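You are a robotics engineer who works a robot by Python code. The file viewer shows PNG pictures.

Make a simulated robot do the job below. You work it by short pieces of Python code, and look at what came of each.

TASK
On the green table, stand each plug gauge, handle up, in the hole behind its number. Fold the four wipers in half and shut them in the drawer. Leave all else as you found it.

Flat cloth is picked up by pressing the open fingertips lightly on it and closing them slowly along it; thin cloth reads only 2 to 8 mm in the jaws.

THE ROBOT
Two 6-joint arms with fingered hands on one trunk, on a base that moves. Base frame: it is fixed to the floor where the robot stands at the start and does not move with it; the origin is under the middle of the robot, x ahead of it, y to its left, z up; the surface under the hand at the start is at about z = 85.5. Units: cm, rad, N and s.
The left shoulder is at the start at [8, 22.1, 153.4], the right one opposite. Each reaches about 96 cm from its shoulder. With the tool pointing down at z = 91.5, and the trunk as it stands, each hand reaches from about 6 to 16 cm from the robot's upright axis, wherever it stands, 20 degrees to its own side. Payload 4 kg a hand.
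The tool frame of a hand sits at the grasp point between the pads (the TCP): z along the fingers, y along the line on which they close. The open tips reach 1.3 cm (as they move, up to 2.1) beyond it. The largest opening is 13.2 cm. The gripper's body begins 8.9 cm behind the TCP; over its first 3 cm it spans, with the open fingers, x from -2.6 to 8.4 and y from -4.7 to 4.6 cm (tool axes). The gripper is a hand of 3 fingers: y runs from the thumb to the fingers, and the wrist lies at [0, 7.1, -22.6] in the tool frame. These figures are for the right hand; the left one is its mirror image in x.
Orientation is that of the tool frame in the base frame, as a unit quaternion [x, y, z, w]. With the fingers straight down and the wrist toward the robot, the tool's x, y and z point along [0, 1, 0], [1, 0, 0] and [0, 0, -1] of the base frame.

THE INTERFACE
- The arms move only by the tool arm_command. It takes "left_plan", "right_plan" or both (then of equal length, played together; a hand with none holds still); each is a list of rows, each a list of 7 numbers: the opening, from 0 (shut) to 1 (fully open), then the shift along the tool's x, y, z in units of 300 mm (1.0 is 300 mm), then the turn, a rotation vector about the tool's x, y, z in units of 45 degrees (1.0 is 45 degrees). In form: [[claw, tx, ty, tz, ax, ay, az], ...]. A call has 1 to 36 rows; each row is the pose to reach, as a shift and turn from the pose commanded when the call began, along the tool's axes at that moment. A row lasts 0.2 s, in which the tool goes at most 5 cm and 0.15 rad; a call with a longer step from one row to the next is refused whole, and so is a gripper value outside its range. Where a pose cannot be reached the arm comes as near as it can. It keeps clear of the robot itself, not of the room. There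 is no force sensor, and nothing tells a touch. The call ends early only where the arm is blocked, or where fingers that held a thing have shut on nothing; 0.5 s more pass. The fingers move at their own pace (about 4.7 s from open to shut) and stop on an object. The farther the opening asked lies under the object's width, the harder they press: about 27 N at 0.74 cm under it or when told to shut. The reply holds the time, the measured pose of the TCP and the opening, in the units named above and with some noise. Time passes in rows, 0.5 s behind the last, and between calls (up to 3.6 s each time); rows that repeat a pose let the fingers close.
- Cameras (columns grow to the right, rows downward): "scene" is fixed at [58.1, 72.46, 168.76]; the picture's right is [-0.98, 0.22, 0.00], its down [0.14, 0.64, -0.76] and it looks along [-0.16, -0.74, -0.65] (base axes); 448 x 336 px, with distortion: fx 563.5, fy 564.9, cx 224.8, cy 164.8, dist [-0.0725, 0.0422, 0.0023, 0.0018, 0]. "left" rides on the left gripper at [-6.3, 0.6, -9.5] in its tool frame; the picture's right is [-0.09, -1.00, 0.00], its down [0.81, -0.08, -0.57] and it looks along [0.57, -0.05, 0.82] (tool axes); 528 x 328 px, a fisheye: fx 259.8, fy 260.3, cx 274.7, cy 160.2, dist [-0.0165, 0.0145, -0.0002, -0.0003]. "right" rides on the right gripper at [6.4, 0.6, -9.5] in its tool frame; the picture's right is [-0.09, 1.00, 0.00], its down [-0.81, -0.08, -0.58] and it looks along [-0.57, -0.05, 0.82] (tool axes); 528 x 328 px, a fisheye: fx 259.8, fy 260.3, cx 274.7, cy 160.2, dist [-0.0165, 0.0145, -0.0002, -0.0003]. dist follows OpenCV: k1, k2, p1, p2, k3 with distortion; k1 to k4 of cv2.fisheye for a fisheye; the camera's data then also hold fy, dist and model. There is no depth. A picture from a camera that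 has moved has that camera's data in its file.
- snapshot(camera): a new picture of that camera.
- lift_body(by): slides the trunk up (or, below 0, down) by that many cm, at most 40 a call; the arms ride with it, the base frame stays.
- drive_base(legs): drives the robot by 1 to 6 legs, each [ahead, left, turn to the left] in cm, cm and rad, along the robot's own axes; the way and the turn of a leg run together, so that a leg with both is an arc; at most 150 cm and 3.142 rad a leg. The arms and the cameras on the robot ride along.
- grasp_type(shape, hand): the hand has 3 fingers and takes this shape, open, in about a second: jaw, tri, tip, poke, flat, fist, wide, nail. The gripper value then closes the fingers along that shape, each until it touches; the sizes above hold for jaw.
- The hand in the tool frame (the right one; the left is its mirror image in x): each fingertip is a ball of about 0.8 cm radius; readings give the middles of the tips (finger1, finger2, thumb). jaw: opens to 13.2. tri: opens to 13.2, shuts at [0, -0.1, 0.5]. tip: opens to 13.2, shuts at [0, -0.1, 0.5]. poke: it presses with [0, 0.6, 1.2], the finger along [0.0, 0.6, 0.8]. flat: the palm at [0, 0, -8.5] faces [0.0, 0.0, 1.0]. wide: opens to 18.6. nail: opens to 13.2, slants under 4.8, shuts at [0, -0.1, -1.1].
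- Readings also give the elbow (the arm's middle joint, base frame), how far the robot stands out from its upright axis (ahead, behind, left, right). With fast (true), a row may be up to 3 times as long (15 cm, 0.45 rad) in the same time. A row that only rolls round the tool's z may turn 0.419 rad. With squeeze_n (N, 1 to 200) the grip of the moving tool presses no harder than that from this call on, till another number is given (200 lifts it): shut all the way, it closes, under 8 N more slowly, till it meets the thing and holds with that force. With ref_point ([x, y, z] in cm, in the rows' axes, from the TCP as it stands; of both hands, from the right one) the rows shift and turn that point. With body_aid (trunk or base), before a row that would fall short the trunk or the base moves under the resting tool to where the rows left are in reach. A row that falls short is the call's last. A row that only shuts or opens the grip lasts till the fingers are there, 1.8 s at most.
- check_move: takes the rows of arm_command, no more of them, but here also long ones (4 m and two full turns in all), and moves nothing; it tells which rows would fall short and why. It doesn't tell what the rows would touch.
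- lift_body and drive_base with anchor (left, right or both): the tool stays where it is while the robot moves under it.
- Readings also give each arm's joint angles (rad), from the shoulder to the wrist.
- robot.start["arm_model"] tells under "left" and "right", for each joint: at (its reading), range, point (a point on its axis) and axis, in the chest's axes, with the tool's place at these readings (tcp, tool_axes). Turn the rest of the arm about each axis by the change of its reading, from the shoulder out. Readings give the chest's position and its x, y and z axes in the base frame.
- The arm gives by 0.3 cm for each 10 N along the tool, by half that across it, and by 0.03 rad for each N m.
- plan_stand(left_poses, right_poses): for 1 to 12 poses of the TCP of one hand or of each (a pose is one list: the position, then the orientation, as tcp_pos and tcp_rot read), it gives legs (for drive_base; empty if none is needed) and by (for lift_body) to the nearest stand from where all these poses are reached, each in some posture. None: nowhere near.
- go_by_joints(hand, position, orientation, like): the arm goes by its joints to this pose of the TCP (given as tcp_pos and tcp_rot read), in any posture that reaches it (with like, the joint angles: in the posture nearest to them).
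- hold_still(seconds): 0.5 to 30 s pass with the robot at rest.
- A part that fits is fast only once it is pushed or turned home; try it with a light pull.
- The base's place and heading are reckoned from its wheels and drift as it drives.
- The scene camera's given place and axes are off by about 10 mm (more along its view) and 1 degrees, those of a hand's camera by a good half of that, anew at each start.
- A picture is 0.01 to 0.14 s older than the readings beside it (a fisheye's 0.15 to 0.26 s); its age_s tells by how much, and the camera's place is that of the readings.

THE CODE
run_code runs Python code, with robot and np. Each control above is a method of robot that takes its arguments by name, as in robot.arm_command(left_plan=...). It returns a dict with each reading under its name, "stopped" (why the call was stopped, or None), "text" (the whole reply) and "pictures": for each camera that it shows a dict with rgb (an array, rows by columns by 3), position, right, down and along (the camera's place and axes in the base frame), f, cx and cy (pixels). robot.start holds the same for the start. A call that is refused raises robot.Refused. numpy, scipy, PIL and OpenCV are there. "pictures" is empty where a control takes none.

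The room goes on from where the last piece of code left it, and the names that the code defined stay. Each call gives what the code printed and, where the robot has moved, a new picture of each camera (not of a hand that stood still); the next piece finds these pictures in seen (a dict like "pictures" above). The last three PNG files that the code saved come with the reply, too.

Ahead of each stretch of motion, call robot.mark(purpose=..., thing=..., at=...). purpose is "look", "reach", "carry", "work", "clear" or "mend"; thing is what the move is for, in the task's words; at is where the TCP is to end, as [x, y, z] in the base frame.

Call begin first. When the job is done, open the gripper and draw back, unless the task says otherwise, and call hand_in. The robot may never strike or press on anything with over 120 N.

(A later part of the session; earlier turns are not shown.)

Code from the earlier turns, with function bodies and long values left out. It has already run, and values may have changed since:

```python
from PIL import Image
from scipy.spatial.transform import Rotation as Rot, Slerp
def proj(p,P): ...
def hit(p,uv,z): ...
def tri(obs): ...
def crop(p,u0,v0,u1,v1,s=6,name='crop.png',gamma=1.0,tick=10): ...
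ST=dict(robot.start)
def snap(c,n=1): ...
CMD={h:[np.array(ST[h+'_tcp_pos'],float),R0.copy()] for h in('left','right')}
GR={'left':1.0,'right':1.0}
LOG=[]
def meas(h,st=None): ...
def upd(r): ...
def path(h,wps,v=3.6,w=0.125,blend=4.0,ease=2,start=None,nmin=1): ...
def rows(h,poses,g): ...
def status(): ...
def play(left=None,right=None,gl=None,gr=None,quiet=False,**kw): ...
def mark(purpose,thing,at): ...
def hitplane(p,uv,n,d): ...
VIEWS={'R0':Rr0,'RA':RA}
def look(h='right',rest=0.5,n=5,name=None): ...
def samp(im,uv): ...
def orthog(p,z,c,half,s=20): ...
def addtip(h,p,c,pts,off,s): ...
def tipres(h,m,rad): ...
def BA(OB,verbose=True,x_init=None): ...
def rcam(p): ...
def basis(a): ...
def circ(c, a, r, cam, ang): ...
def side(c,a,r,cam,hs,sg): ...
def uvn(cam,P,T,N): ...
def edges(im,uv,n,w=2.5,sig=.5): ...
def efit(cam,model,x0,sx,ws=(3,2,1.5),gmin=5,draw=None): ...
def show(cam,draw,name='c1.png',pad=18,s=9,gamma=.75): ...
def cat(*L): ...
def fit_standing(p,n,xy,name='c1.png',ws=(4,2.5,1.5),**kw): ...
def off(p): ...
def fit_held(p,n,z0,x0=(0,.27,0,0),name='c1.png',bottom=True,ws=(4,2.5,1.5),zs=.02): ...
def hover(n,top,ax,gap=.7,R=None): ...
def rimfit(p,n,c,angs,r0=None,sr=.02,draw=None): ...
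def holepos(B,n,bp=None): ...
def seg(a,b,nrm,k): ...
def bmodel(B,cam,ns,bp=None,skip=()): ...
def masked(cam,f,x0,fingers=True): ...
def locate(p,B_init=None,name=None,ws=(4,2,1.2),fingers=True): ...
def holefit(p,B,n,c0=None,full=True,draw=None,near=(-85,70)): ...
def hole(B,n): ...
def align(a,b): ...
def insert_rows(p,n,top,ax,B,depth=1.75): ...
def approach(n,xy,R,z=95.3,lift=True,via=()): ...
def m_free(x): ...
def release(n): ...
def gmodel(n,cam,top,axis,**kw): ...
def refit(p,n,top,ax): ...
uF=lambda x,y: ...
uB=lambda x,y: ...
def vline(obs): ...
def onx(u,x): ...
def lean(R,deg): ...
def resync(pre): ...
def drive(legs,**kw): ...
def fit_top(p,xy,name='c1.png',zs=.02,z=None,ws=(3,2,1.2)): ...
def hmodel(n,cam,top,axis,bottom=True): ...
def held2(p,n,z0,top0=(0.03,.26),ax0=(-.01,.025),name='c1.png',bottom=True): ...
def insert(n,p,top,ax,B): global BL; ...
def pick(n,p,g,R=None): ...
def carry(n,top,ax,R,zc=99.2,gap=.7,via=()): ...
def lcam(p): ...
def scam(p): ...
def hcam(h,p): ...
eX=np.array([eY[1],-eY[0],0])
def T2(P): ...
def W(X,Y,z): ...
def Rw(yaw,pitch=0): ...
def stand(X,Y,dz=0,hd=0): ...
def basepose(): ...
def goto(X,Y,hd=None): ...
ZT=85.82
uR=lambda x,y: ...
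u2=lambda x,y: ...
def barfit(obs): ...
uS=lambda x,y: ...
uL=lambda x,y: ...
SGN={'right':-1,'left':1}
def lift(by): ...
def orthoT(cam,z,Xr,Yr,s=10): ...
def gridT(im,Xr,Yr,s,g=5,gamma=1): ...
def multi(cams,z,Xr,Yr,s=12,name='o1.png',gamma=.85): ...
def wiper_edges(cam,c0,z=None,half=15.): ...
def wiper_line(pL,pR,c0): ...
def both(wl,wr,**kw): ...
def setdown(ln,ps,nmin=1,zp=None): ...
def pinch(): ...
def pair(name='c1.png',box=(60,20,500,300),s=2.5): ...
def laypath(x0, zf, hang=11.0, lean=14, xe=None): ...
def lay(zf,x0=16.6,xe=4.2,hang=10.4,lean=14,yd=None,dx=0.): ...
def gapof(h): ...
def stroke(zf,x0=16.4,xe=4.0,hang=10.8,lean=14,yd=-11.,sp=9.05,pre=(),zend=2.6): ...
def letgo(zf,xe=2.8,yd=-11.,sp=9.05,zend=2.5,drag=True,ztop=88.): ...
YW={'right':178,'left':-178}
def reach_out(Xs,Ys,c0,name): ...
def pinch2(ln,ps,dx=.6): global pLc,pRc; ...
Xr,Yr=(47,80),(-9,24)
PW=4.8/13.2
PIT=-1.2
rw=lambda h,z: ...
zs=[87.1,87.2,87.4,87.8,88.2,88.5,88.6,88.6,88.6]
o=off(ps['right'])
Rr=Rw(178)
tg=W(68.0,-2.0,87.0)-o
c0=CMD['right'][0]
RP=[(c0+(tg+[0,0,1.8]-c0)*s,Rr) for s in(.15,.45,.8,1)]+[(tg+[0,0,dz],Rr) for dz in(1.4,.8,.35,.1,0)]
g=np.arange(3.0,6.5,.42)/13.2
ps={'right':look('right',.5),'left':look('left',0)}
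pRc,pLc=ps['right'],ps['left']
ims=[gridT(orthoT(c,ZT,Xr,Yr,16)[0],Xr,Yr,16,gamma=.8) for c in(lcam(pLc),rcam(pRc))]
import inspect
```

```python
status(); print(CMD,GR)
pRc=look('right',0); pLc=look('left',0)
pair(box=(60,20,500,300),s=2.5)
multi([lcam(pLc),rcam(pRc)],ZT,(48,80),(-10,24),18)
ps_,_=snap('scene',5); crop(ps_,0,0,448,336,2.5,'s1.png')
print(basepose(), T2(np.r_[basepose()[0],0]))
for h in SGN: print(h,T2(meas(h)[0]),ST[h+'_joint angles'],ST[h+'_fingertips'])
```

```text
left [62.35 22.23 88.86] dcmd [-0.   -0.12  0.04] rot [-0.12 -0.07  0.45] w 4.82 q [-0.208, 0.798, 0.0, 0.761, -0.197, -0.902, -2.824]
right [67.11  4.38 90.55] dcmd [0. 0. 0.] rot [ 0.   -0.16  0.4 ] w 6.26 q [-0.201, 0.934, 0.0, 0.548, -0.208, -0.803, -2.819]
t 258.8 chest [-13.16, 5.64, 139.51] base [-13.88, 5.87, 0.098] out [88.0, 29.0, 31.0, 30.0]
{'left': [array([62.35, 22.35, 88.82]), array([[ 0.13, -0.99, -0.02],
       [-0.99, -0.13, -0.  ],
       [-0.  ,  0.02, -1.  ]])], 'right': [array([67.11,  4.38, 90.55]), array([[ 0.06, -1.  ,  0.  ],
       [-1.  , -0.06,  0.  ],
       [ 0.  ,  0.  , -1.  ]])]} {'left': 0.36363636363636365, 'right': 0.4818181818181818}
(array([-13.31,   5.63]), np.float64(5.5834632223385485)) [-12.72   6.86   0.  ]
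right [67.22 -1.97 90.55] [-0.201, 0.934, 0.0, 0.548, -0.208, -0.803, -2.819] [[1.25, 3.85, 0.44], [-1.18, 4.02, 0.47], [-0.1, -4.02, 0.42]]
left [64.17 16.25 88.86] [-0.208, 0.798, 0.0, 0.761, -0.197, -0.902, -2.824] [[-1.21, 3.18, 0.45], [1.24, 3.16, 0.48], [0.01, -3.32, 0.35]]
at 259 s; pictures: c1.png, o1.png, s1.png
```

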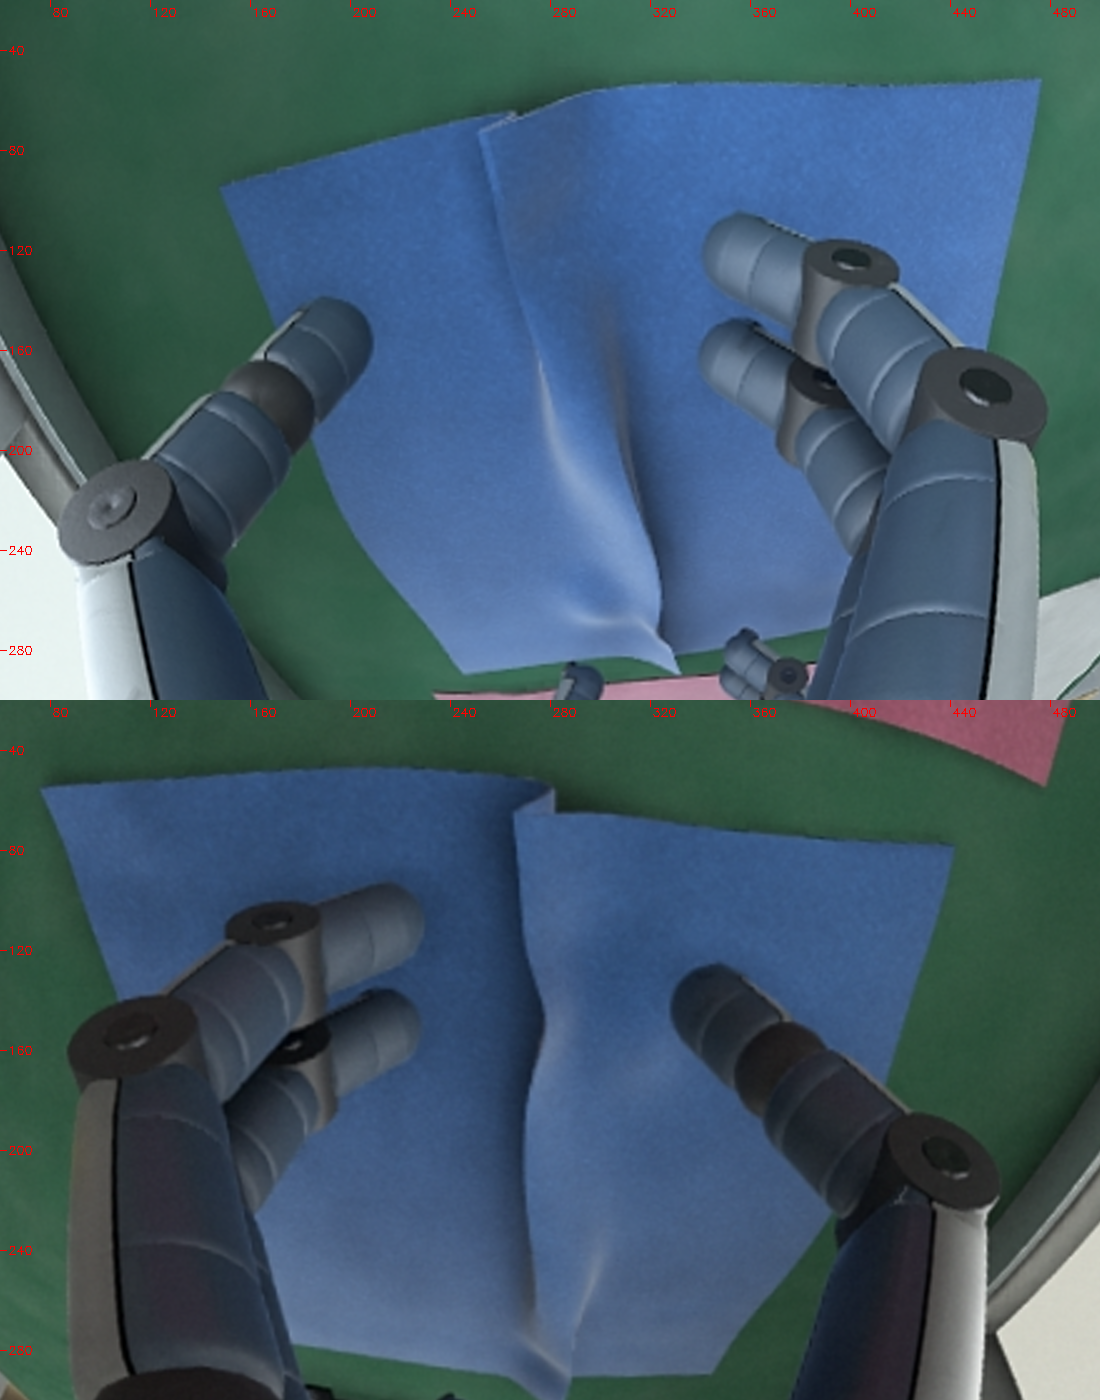

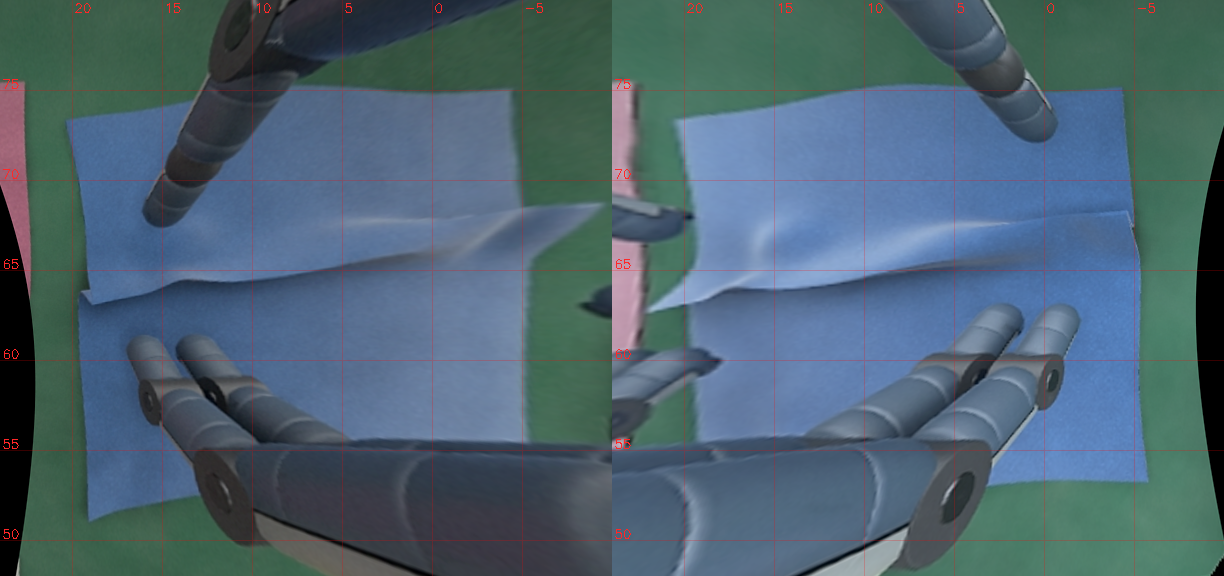

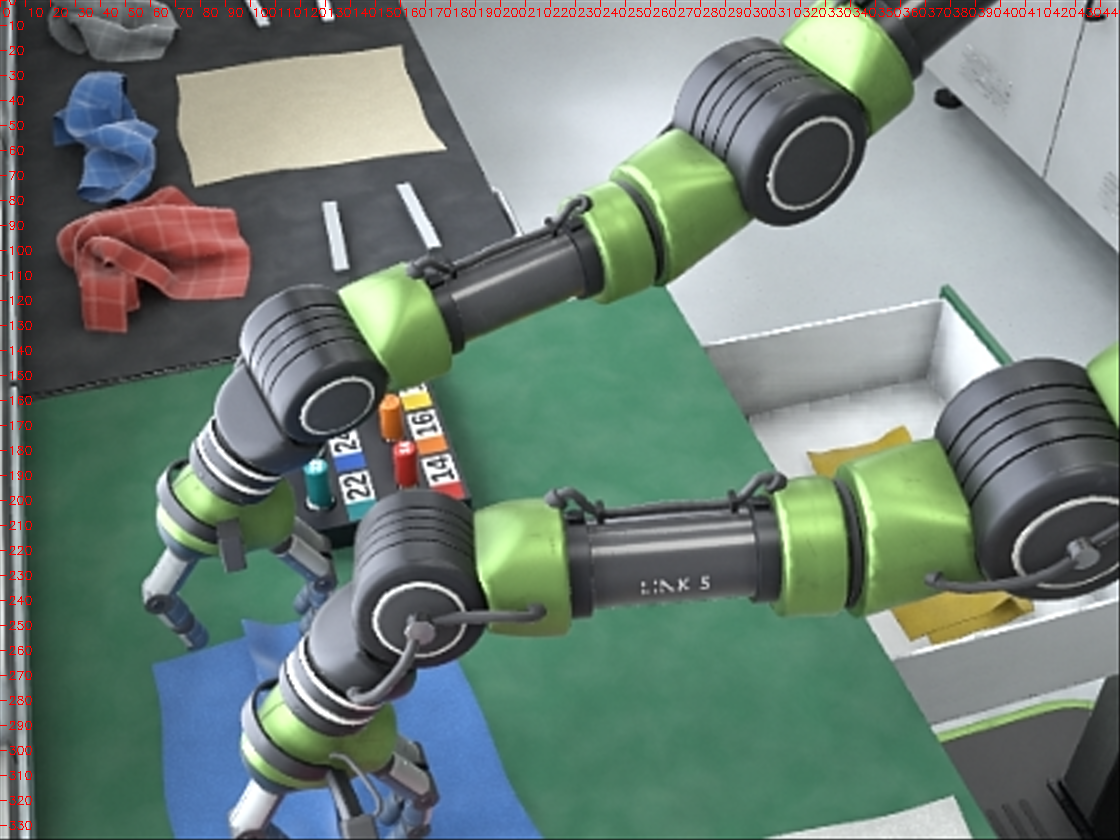

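```python
a=crop(pLc,240,250,340,328,8,None,tick=10); b=crop(pRc,220,40,320,118,8,None,tick=10)
Image.fromarray(np.hstack([a,b])).save('c1.png')
crop(ps_,60,225,200,336,7,'s1.png')
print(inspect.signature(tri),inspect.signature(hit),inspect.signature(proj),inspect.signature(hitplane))
for X,p in[(63.5,0),(64.5,0),(65.5,0),(66.5,0),(67,12),(66,12)]:
    P=path('right',[(W(X,-2,87),Rw(178,p))],v=2)
    r=robot.check_move(right_plan=rows('right',P,PW)); print(X,p,r['text'][:150])
print(VIEWS.keys())
```

```text
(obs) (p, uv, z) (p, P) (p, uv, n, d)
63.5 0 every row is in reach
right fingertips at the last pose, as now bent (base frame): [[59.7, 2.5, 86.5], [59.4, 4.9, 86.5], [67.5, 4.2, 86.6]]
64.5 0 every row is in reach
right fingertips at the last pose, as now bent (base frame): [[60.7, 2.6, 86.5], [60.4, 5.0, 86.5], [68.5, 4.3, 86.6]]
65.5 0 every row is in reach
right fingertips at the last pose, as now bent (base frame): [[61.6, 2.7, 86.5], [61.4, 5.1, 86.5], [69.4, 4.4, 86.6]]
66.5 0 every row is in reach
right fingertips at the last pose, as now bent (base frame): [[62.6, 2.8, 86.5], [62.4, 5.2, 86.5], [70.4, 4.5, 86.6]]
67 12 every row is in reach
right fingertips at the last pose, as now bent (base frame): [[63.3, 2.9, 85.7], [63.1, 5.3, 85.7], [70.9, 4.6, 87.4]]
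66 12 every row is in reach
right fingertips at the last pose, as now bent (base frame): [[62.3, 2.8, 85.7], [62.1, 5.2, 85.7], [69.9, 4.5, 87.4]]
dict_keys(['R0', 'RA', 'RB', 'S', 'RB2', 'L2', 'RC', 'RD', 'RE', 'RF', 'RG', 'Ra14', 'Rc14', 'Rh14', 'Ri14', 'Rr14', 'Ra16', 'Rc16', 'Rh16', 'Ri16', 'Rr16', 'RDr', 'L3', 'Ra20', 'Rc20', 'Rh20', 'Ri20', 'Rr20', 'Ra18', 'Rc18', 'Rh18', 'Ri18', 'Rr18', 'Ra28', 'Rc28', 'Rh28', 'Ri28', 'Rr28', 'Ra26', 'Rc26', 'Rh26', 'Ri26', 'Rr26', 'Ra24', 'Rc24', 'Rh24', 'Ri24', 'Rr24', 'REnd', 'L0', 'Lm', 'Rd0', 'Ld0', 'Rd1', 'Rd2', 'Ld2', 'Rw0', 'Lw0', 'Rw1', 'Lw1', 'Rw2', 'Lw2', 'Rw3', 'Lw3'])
at 259 s; pictures: scene, c1.png, s1.png
```

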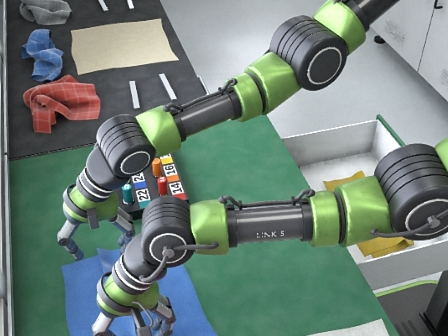

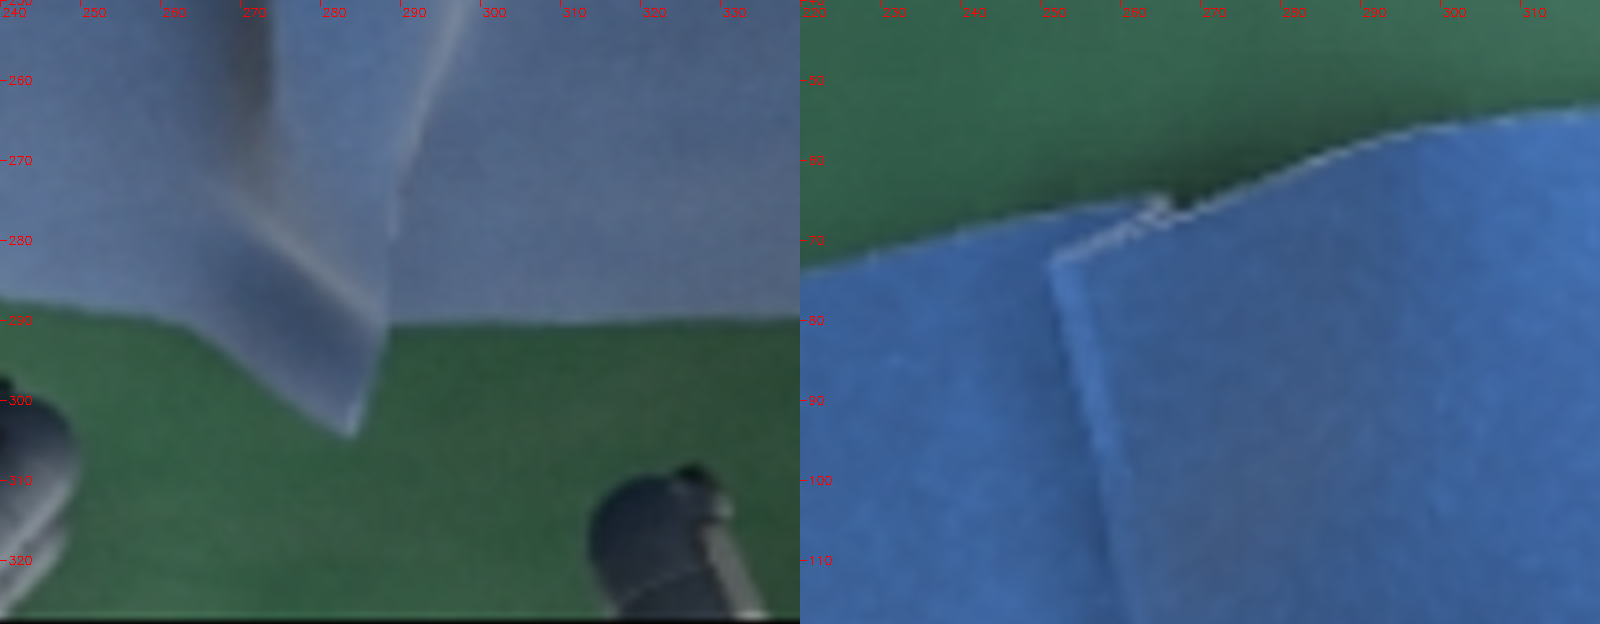

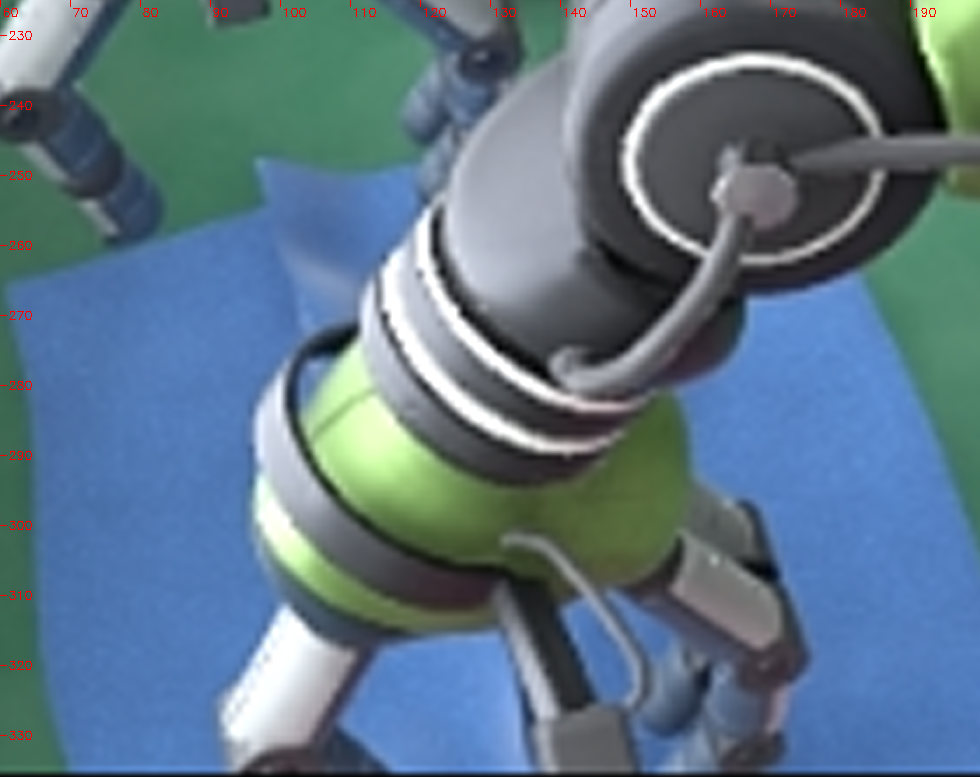

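```python
cl,cr=lcam(pLc),rcam(pRc)
t=tri([(cl,(284,304.5)),(cr,(251.5,72.5))]); print(t, T2(t[0]) if isinstance(t,tuple) else T2(t))
t=tri([(cl,(60+515/2.5,20+(812-700)/2.5)),(cr,(60+678/2.5,20+675/2.5))]); print(t, T2(t[0]) if isinstance(t,tuple) else T2(t))
for nm,c,uv in[('R near corner',cr,(60+1041/2.5,20+80/2.5)),('R far corner',cr,(60+220/2.5,20+186/2.5)),('R fold inner',cr,(266,65)),('L near corner',cl,(60+42/2.5,20+88/2.5)),('L far corner',cl,(60+952/2.5,20+146/2.5)),('L fold inner',cl,(60+553/2.5,20+90/2.5))]:
    print(nm,T2(hit(c,uv,ZT)))
```

```text
(array([68.21,  1.35, 87.62]), [array([0.4, 0.1]), array([ 0.9, -0.2])]) [68.03 -5.09 87.62]
(array([61.04, 25.15, 87.17]), [array([-0.3, -0. ]), array([-0.1,  0. ])]) [63.14 19.28 87.17]
R near corner [53.23 -5.73 85.82]
R far corner [75.13 -4.33 85.82]
R fold inner [67.42 -4.94 85.82]
L near corner [51.13 19.1  85.82]
L far corner [73.27 20.36 85.82]
L fold inner [63.84 19.5  85.82]
at 259 s; pictures: none, as the robot has not moved
```

```python
def byfing(h,X,Y,z,pitch,d=3.17):
    R=Rw(YW[h],pitch); return (W(X,Y,z)-R@np.array([0,d,.46]),R)
def tipsT(h):
    p,R=meas(h); return T2(p+np.array(ST[h+'_fingertips'])@R.T)
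mark('mend','blue wiper',byfing('right',60,-2,86.55,14)[0])
P=path('right',[byfing('right',63,-2,88.2,14),byfing('right',63,-2,87.15,14)],v=1.2,w=.06,blend=1,ease=1.5)
print(len(P),robot.check_move(right_plan=rows('right',P,PW))['text'])
r=play(right=P,gr=PW)
print(tipsT('right'),(meas('right')[0]-CMD['right'][0]).round(2))
```

```text
7 every row is in reach
right fingertips at the last pose, as now bent (base frame): [[62.3, 2.7, 86.9], [62.1, 5.1, 86.9], [69.9, 4.4, 88.9]]
left [62.34 22.23 88.86] dcmd [-0.01 -0.12  0.04] rot [-0.12 -0.07  0.45] w 4.82 q [-0.208, 0.799, 0.0, 0.759, -0.197, -0.901, -2.824]
right [65.89  4.09 88.28] dcmd [ 0.02 -0.03 -0.08] rot [0.18 0.   0.45] w 4.81 q [-0.218, 0.642, 0.0, 0.949, -0.307, -0.684, -2.744]
t 261.3 chest [-13.19, 5.64, 139.51] base [-13.88, 5.87, 0.098] out [85.0, 29.0, 31.0, 31.0]
[[62.95 -3.28 86.94]
 [63.08 -0.89 87.08]
 [69.32 -2.19 88.69]] [ 0.02 -0.03 -0.08]
at 261 s; pictures: scene, right
```

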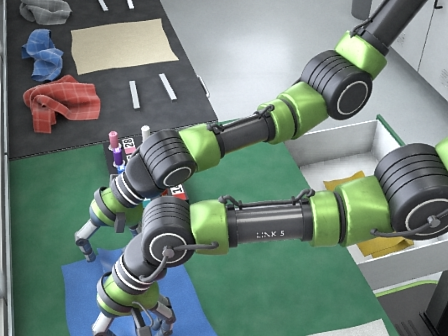

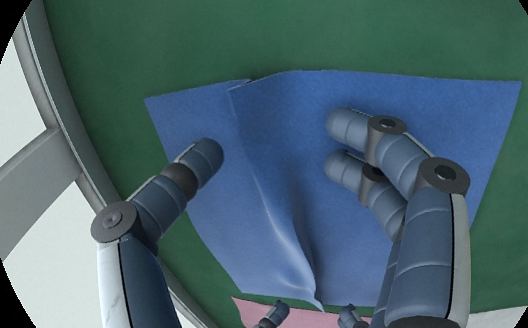

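```python
P=[byfing('right',63,-2,z,14) for z in(86.85,86.68)]+[byfing('right',x,-2,86.66,14) for x in(62.85,62.5,62.05,61.55,61.05,60.6,60.25,60.05,60.)]
r=play(right=P,gr=PW)
print(tipsT('right'),(meas('right')[0]-CMD['right'][0]).round(2))
pRc=look('right',0); pLc=look('left',0)
pair(box=(60,20,528,320),s=2.2)
multi([lcam(pLc),rcam(pRc)],ZT,(48,80),(-10,24),18)
```

```text
left [62.34 22.22 88.87] dcmd [-0.01 -0.13  0.05] rot [-0.12 -0.07  0.45] w 4.82 q [-0.208, 0.799, 0.0, 0.757, -0.197, -0.901, -2.824]
right [62.92  3.82 87.87] dcmd [ 0.04 -0.02 -0.  ] rot [ 0.26 -0.08  0.46] w 4.81 q [-0.23, 0.538, 0.0, 1.115, -0.3, -0.744, -2.754]
t 263.8 chest [-13.21, 5.63, 139.51] base [-13.88, 5.87, 0.098] out [84.0, 29.0, 31.0, 31.0]
[[59.97 -3.27 86.53]
 [60.1  -0.88 86.67]
 [66.34 -2.17 88.29]] [ 0.04 -0.02 -0.  ]
at 264 s; pictures: scene, right, c1.png, o1.png
```

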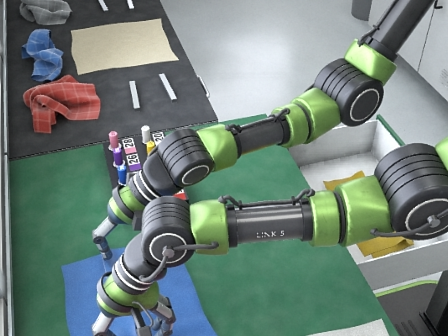

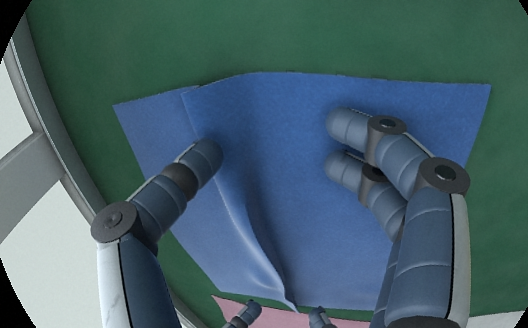

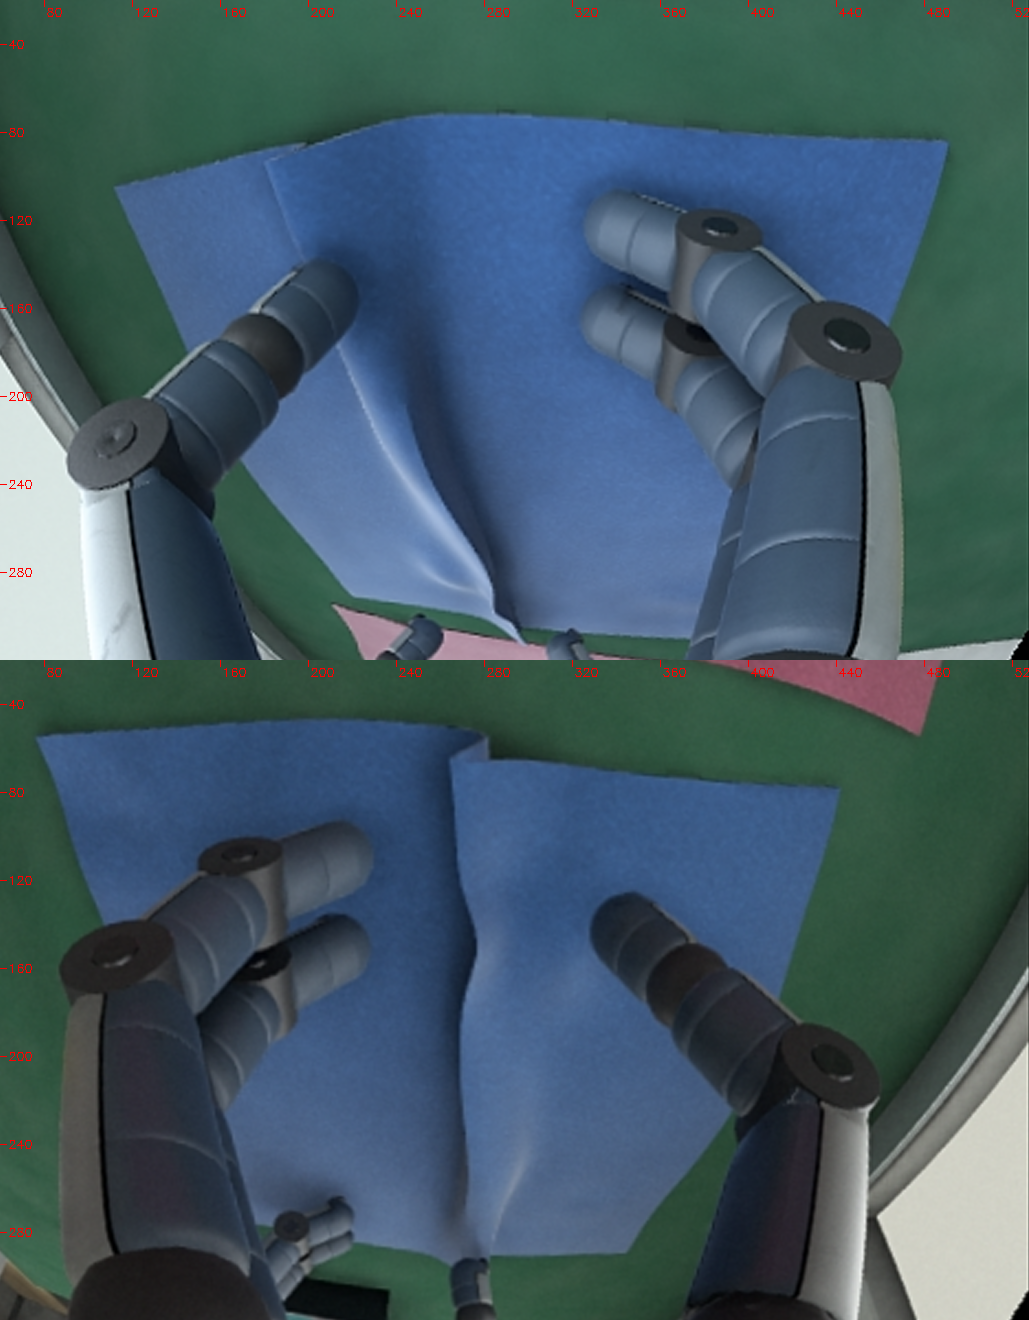

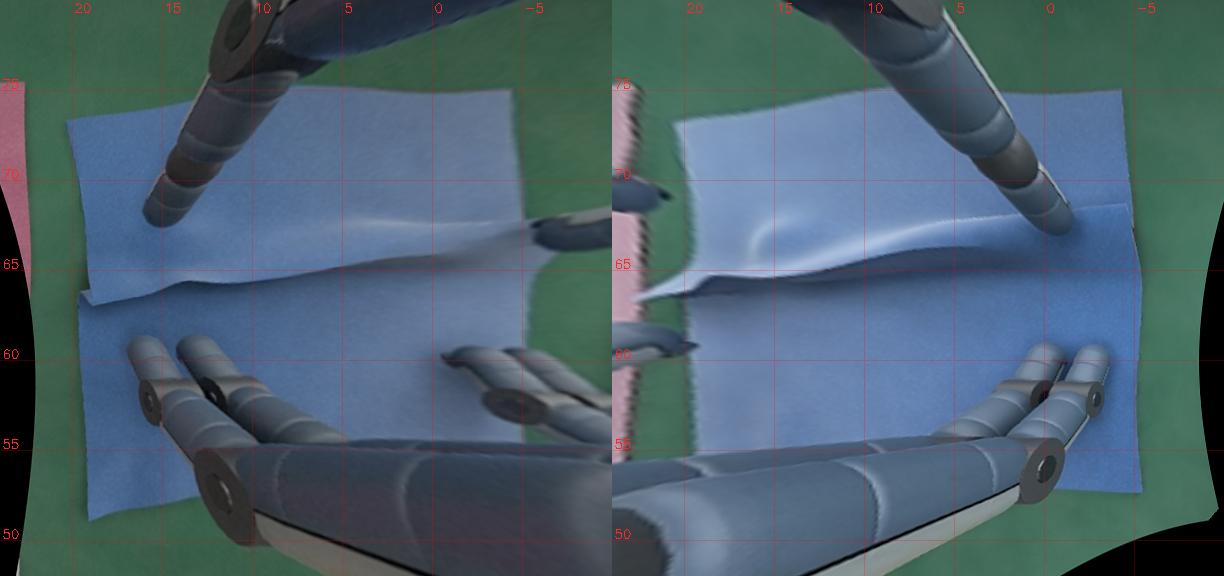

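```python
print(ST['right_fingertips'])
P=[byfing('right',60,-2,86.47,14)]+[byfing('right',x,-2,86.47,14) for x in(59.85,59.6,59.3,59.0,58.7,58.4,58.1,57.85,57.7)]
r=play(right=P,gr=PW)
print(tipsT('right'),(meas('right')[0]-CMD['right'][0]).round(2),ST['right_fingertips'])
pRc=look('right',0); pLc=look('left',0)
pair(box=(60,20,528,320),s=2.2)
multi([lcam(pLc),rcam(pRc)],ZT,(48,80),(-10,24),18)
```

```text
[[1.23, 3.23, 0.56], [-1.16, 3.14, 0.47], [-0.05, -3.34, 0.41]]
left [62.33 22.22 88.88] dcmd [-0.02 -0.13  0.06] rot [-0.12 -0.07  0.45] w 4.82 q [-0.208, 0.799, 0.0, 0.757, -0.197, -0.899, -2.824]
right [60.64  3.58 87.78] dcmd [ 0.05 -0.04  0.1 ] rot [0.18 0.   0.45] w 4.88 q [-0.239, 0.466, 0.0, 1.227, -0.297, -0.787, -2.759]
t 266.2 chest [-13.24, 5.63, 139.51] base [-13.88, 5.87, 0.098] out [84.0, 29.0, 31.0, 31.0]
[[57.68 -3.29 86.44]
 [57.73 -0.91 86.59]
 [64.05 -2.2  88.19]] [ 0.05 -0.04  0.1 ] [[1.23, 3.23, 0.56], [-1.15, 3.21, 0.44], [-0.05, -3.34, 0.41]]
at 266 s; pictures: scene, right, c1.png, o1.png
```

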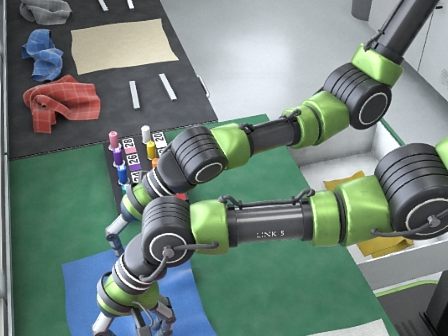

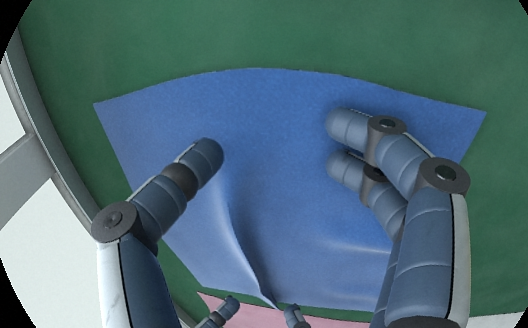

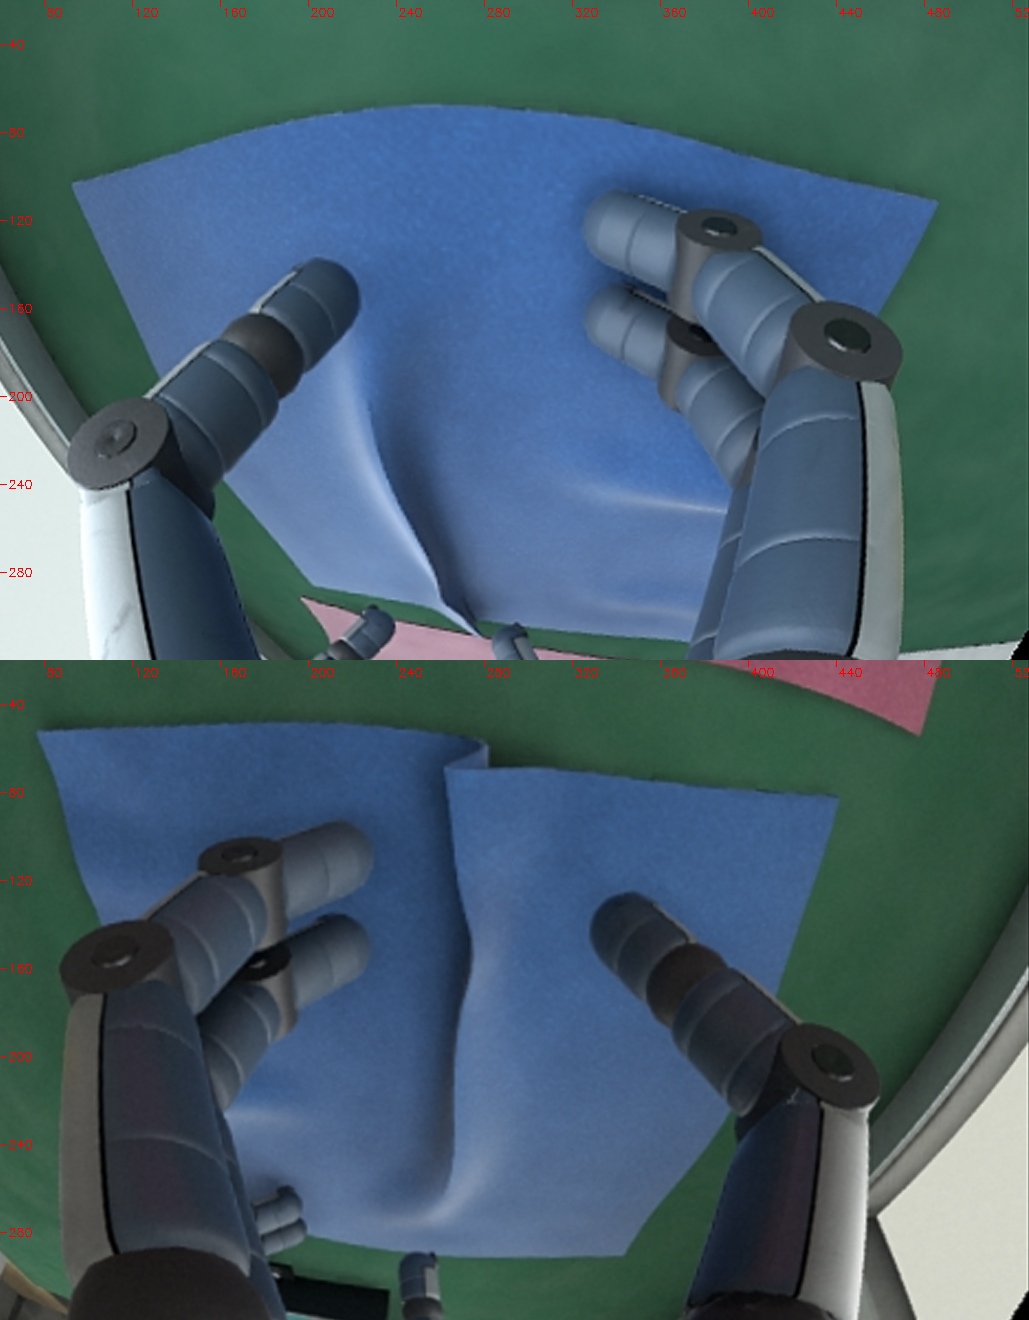

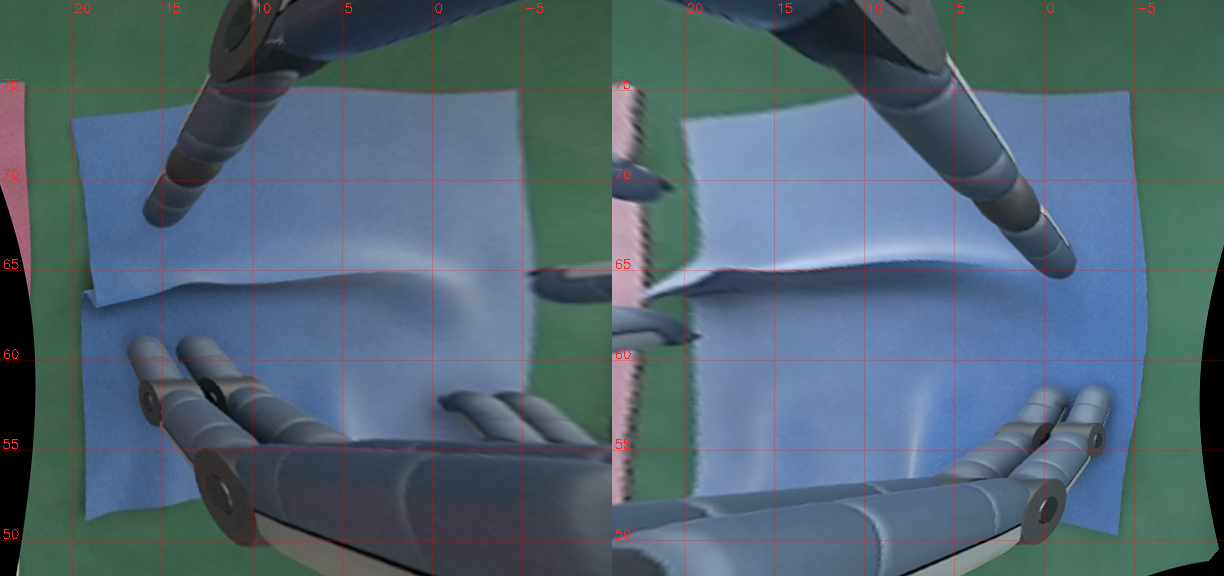

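```python
print(len(LOG), type(LOG[-1]), LOG[-1].keys() if isinstance(LOG[-1],dict) else None)
def tl(r,h):
    p=np.array(r[h+'_tcp_pos']); R=Rot.from_quat(r[h+'_tcp_rot']).as_matrix(); return p,R
for i,r in enumerate(LOG):
    try:
        t=r.get('time',r.get('t'))
        if t is None or t<165: continue
        s=f"{i} t{t:.1f} "
        for h in('right','left'):
            p,R=tl(r,h); tp=np.array(r[h+'_fingertips']); tw=T2(p+tp@R.T)
            if p[2]<88.5 and p[2]>85:
                pit=np.degrees(np.arcsin(R[:,2]@eX))
                s+=f"| {h[0]} X{T2(p)[0]:.1f} z{p[2]:.2f} pit{pit:.1f} w{r[h+'_width']:.2f} y{tp[:,1]} z{tp[:,2]} tipz{tw[:,2]} "
        if '|' in s: print(s, 'STOP' if r.get('stopped') else '')
    except Exception as e: print(i,'err',e); break
```

```text
129 <class 'dict'> dict_keys(['stopped', 'text', 't', 'left_tcp_pos', 'left_tcp_rot', 'left_width', 'left_shape', 'left_fingertips', 'left_joint angles', 'left_elbow', 'right_tcp_pos', 'right_tcp_rot', 'right_width', 'right_shape', 'right_fingertips', 'right_joint angles', 'right_elbow', "right joints allow a turn about the tool's z of", 'trunk travel left (down, up)', 'robot x, y, heading', 'stands out', 'chest position', 'chest axes'])
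92 t176.9 | r X36.1 z87.03 pit-0.2 w5.60 y[ 3.58  3.47 -3.64] z[0.53 0.53 0.38] tipz[86.51 86.52 86.63] | l X37.1 z87.00 pit0.0 w5.54 y[ 3.45  3.55 -3.75] z[0.47 0.51 0.4 ] tipz[86.53 86.49 86.6 ]  
93 t178.4 | r X36.2 z87.08 pit-0.1 w4.99 y[ 3.2   3.18 -3.44] z[0.5  0.49 0.37] tipz[86.58 86.6  86.71] | l X37.1 z86.92 pit-0.1 w3.13 y[ 2.25  2.19 -2.21] z[0.39 0.42 0.33] tipz[86.53 86.5  86.59]  STOP
94 t182.5 | r X36.3 z87.04 pit0.0 w0.92 y[ 1.04  0.88 -0.3 ] z[ 0.14  0.42 -0.01] tipz[86.89 86.63 87.05] | l X37.1 z87.04 pit0.2 w0.07 y[ 1.38  1.01 -0.39] z[0.43 0.5  0.22] tipz[86.61 86.54 86.82]  
110 t223.3 | r X16.2 z86.94 pit7.8 w0.00 y[ 0.95  0.53 -0.43] z[0.43 0.5  0.41] tipz[86.37 86.39 86.59] | l X16.3 z87.10 pit8.1 w0.02 y[ 1.29  1.04 -0.21] z[0.41 0.54 0.26] tipz[86.5  86.43 86.87]  
111 t223.8 | r X16.2 z86.93 pit7.8 w0.00 y[ 0.95  0.53 -0.43] z[0.43 0.5  0.41] tipz[86.36 86.38 86.58] | l X16.3 z87.10 pit8.1 w0.02 y[ 1.29  1.04 -0.21] z[0.41 0.54 0.26] tipz[86.5  86.43 86.87]  
113 t233.4 | r X6.8 z87.97 pit2.2 w3.92 y[ 2.85  2.87 -2.73] z[0.52 0.46 0.41] tipz[87.33 87.41 87.66] | l X6.8 z88.00 pit2.1 w4.00 y[ 2.77  2.87 -2.89] z[0.54 0.47 0.39] tipz[87.36 87.42 87.72]  
114 t233.9 | r X6.8 z88.01 pit1.9 w3.92 y[ 2.85  2.87 -2.73] z[0.52 0.46 0.41] tipz[87.39 87.46 87.69] | l X6.8 z88.03 pit2.1 w4.00 y[ 2.77  2.87 -2.89] z[0.54 0.47 0.39] tipz[87.39 87.45 87.75]  
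118 t243.2 | r X63.7 z87.05 pit-0.1 w4.00 y[ 2.85  2.87 -2.73] z[0.52 0.46 0.41] tipz[86.53 86.6  86.64] | l X64.2 z87.01 pit0.0 w4.01 y[ 2.75  2.87 -2.89] z[0.45 0.47 0.39] tipz[86.56 86.54 86.62]  
119 t246.1 | r X63.8 z87.17 pit-0.1 w0.00 y[ 0.89  0.88 -0.02] z[0.62 0.69 0.47] tipz[86.55 86.49 86.7 ] | l X64.3 z86.99 pit0.0 w0.83 y[ 0.99  0.31 -0.46] z[0.23 0.43 0.01] tipz[86.76 86.56 86.98]  STOP
120 t246.7 | r X63.8 z87.05 pit-0.1 w0.00 y[0.52 0.57 0.05] z[0.48 0.49 0.2 ] tipz[86.57 86.56 86.85] | l X64.3 z87.01 pit0.0 w0.74 y[ 0.99  0.31 -0.46] z[0.23 0.43 0.01] tipz[86.78 86.58 87.  ]  
126 t261.3 | r X66.0 z88.28 pit14.0 w4.81 y[ 3.23  3.14 -3.34] z[0.56 0.47 0.41] tipz[86.94 87.08 88.69]  
127 t263.8 | r X63.0 z87.87 pit14.1 w4.81 y[ 3.23  3.14 -3.34] z[0.56 0.47 0.41] tipz[86.53 86.67 88.29]  
128 t266.2 | r X60.7 z87.78 pit14.0 w4.88 y[ 3.23  3.21 -3.34] z[0.56 0.44 0.41] tipz[86.44 86.59 88.19]
at 266 s; pictures: none, as the robot has not moved
```

```python
OFF={'right':np.array([.03,-.03,-.06]),'left':np.array([-.01,-.12,.04])}
ln={'right':(63.4,-1.9),'left':(63.5,16.3)}
ZP=86.7
mark('reach','blue wiper',W(63.4,-1.9,87))
tg={h:W(*ln[h],ZP)-OFF[h] for h in SGN}
wr=[byfing('right',57.7,-2,87.7,13),(tg['right']+[0,0,1.9],Rw(178,1)),(tg['right']+[0,0,.8],Rw(178))]
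wl=[(tg['left']+[0,0,1.9],Rw(-178)),(tg['left']+[0,0,.8],Rw(-178))]
L,R=both(wl,wr,v=1.2,w=.06,blend=.8,ease=1.5)
for dz in(.45,.18,0): L.append((tg['left']+[0,0,dz],Rw(-178))); R.append((tg['right']+[0,0,dz],Rw(178)))
print(len(L),robot.check_move(left_plan=rows('left',L,4.4/13.2),right_plan=rows('right',R,PW))['text'])
r=play(left=L,right=R,gl=4.4/13.2,gr=PW)
for h in SGN: print(h,'give',(meas(h)[0]-CMD[h][0]-OFF[h]).round(2),tipsT(h).tolist())
pRc=look('right',0); pLc=look('left',0)
pair(box=(60,20,528,320),s=2.2)
```

```text
10 every row is in reach
left fingertips at the last pose, as now bent (base frame): [[58.4, 23.0, 86.2], [58.7, 20.6, 86.2], [65.0, 22.7, 86.3]]
right fingertips at the last pose, as now bent (base frame): [[60.2, 2.7, 86.2], [60.0, 5.1, 86.2], [66.6, 4.3, 86.3]]
left [61.67 22.22 87.02] dcmd [-0.02 -0.12  0.36] rot [ 0.25 -0.07  0.45] w 4.39 q [-0.213, 0.764, 0.0, 0.761, -0.22, -0.852, -2.803]
right [63.29  4.1  87.03] dcmd [ 0.02 -0.02  0.27] rot [0.24 0.09 0.4 ] w 4.82 q [-0.213, 0.761, 0.0, 0.77, -0.204, -0.855, -2.817]
t 268.9 chest [-13.38, 5.61, 139.52] base [-13.88, 5.87, 0.098] out [84.0, 29.0, 31.0, 31.0]
right give [-0.01  0.01  0.33] [[60.13, -3.03, 86.47], [60.22, -0.65, 86.6], [66.73, -1.93, 86.62]]
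left give [-0.01  0.    0.32] [[60.43, 17.33, 86.62], [60.69, 15.03, 86.51], [66.57, 16.46, 86.6]]
at 269 s; pictures: scene, right, left, c1.png
```

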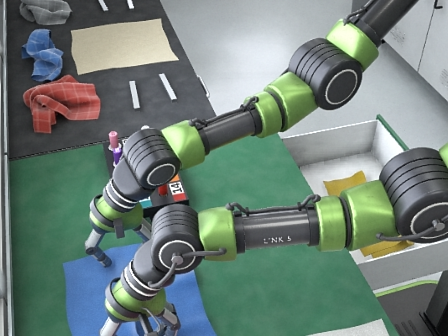

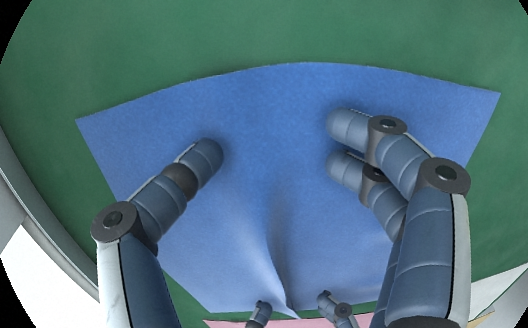

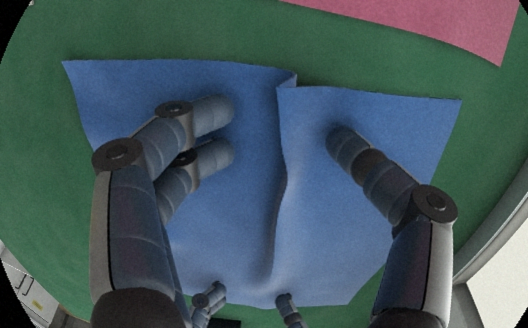

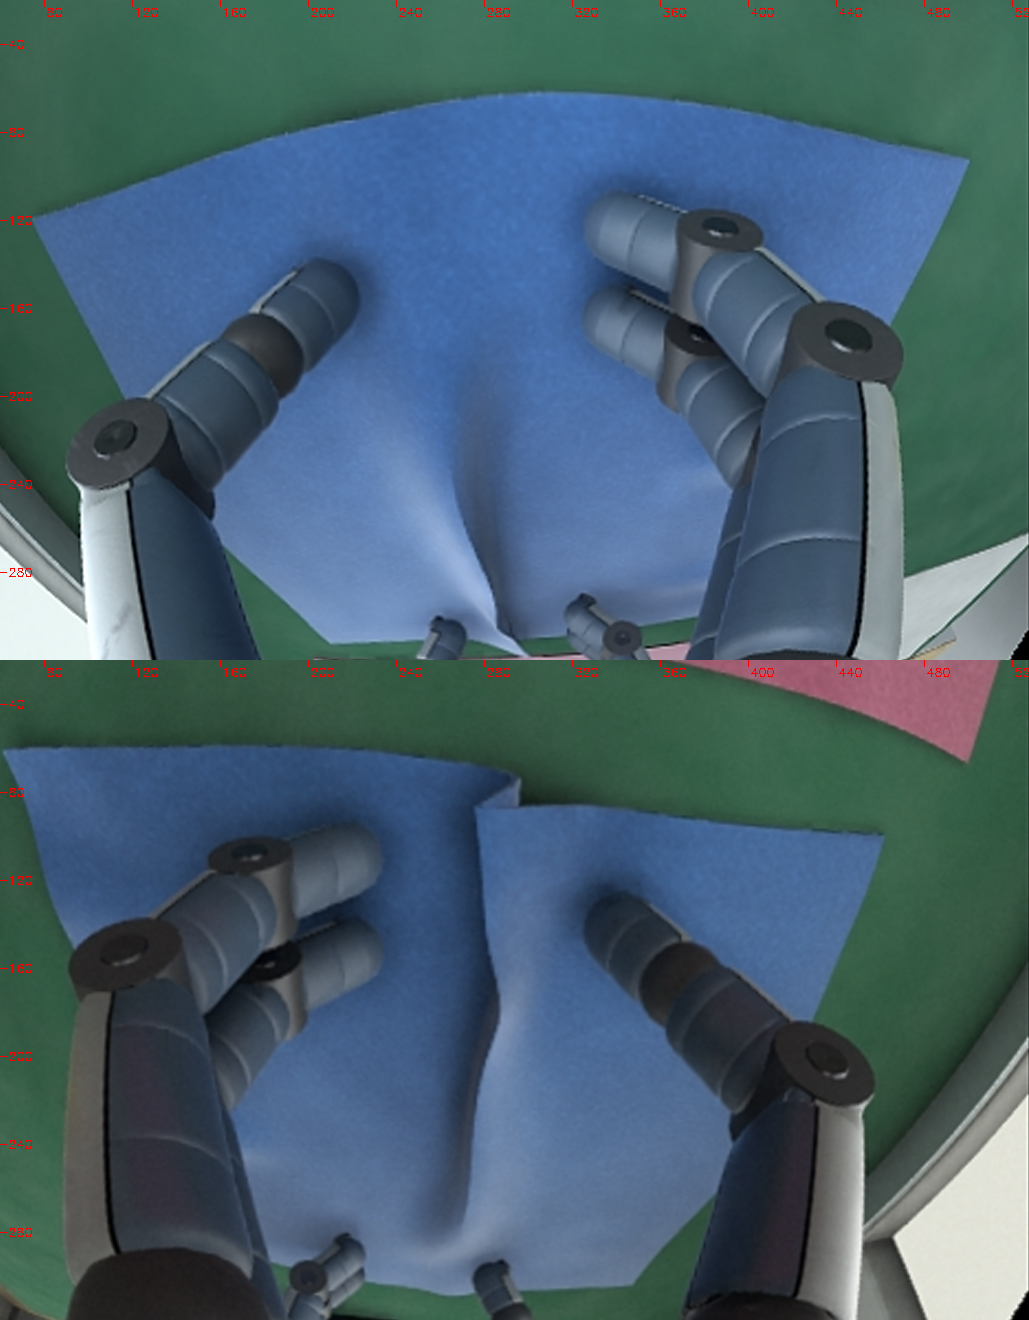

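```python
mark('work','blue wiper',W(63.4,-1.9,87))
r=play(left=[tuple(CMD['left'])],right=[tuple(CMD['right'])],gl=0,gr=0,quiet=True,squeeze_n=20)
if r['stopped']:
    for h in SGN: CMD[h]=[meas(h)[0].copy(),CMD[h][1]]
pRc=look('right',0); pLc=look('left',0)
for h in SGN: print(h,'z',meas(h)[0][2],'w',ST[h+'_width'],ST[h+'_fingertips'],gapof(h))
pair(box=(60,20,528,320),s=2.2)
multi([lcam(pLc),rcam(pRc)],ZT,(48,80),(-10,24),18)
```

```text
right z 86.96 w 1.19 [[1.21, 1.88, 0.34], [-1.29, 1.9, 0.34], [-0.04, 0.49, -0.18]] [1.94 1.95]
left z 86.98 w 1.1 [[-1.2, 1.29, 0.36], [1.17, 0.85, 0.23], [-0.03, -0.39, -0.04]] [2.09 1.75]
at 272 s; pictures: scene, right, left, c1.png, o1.png
```

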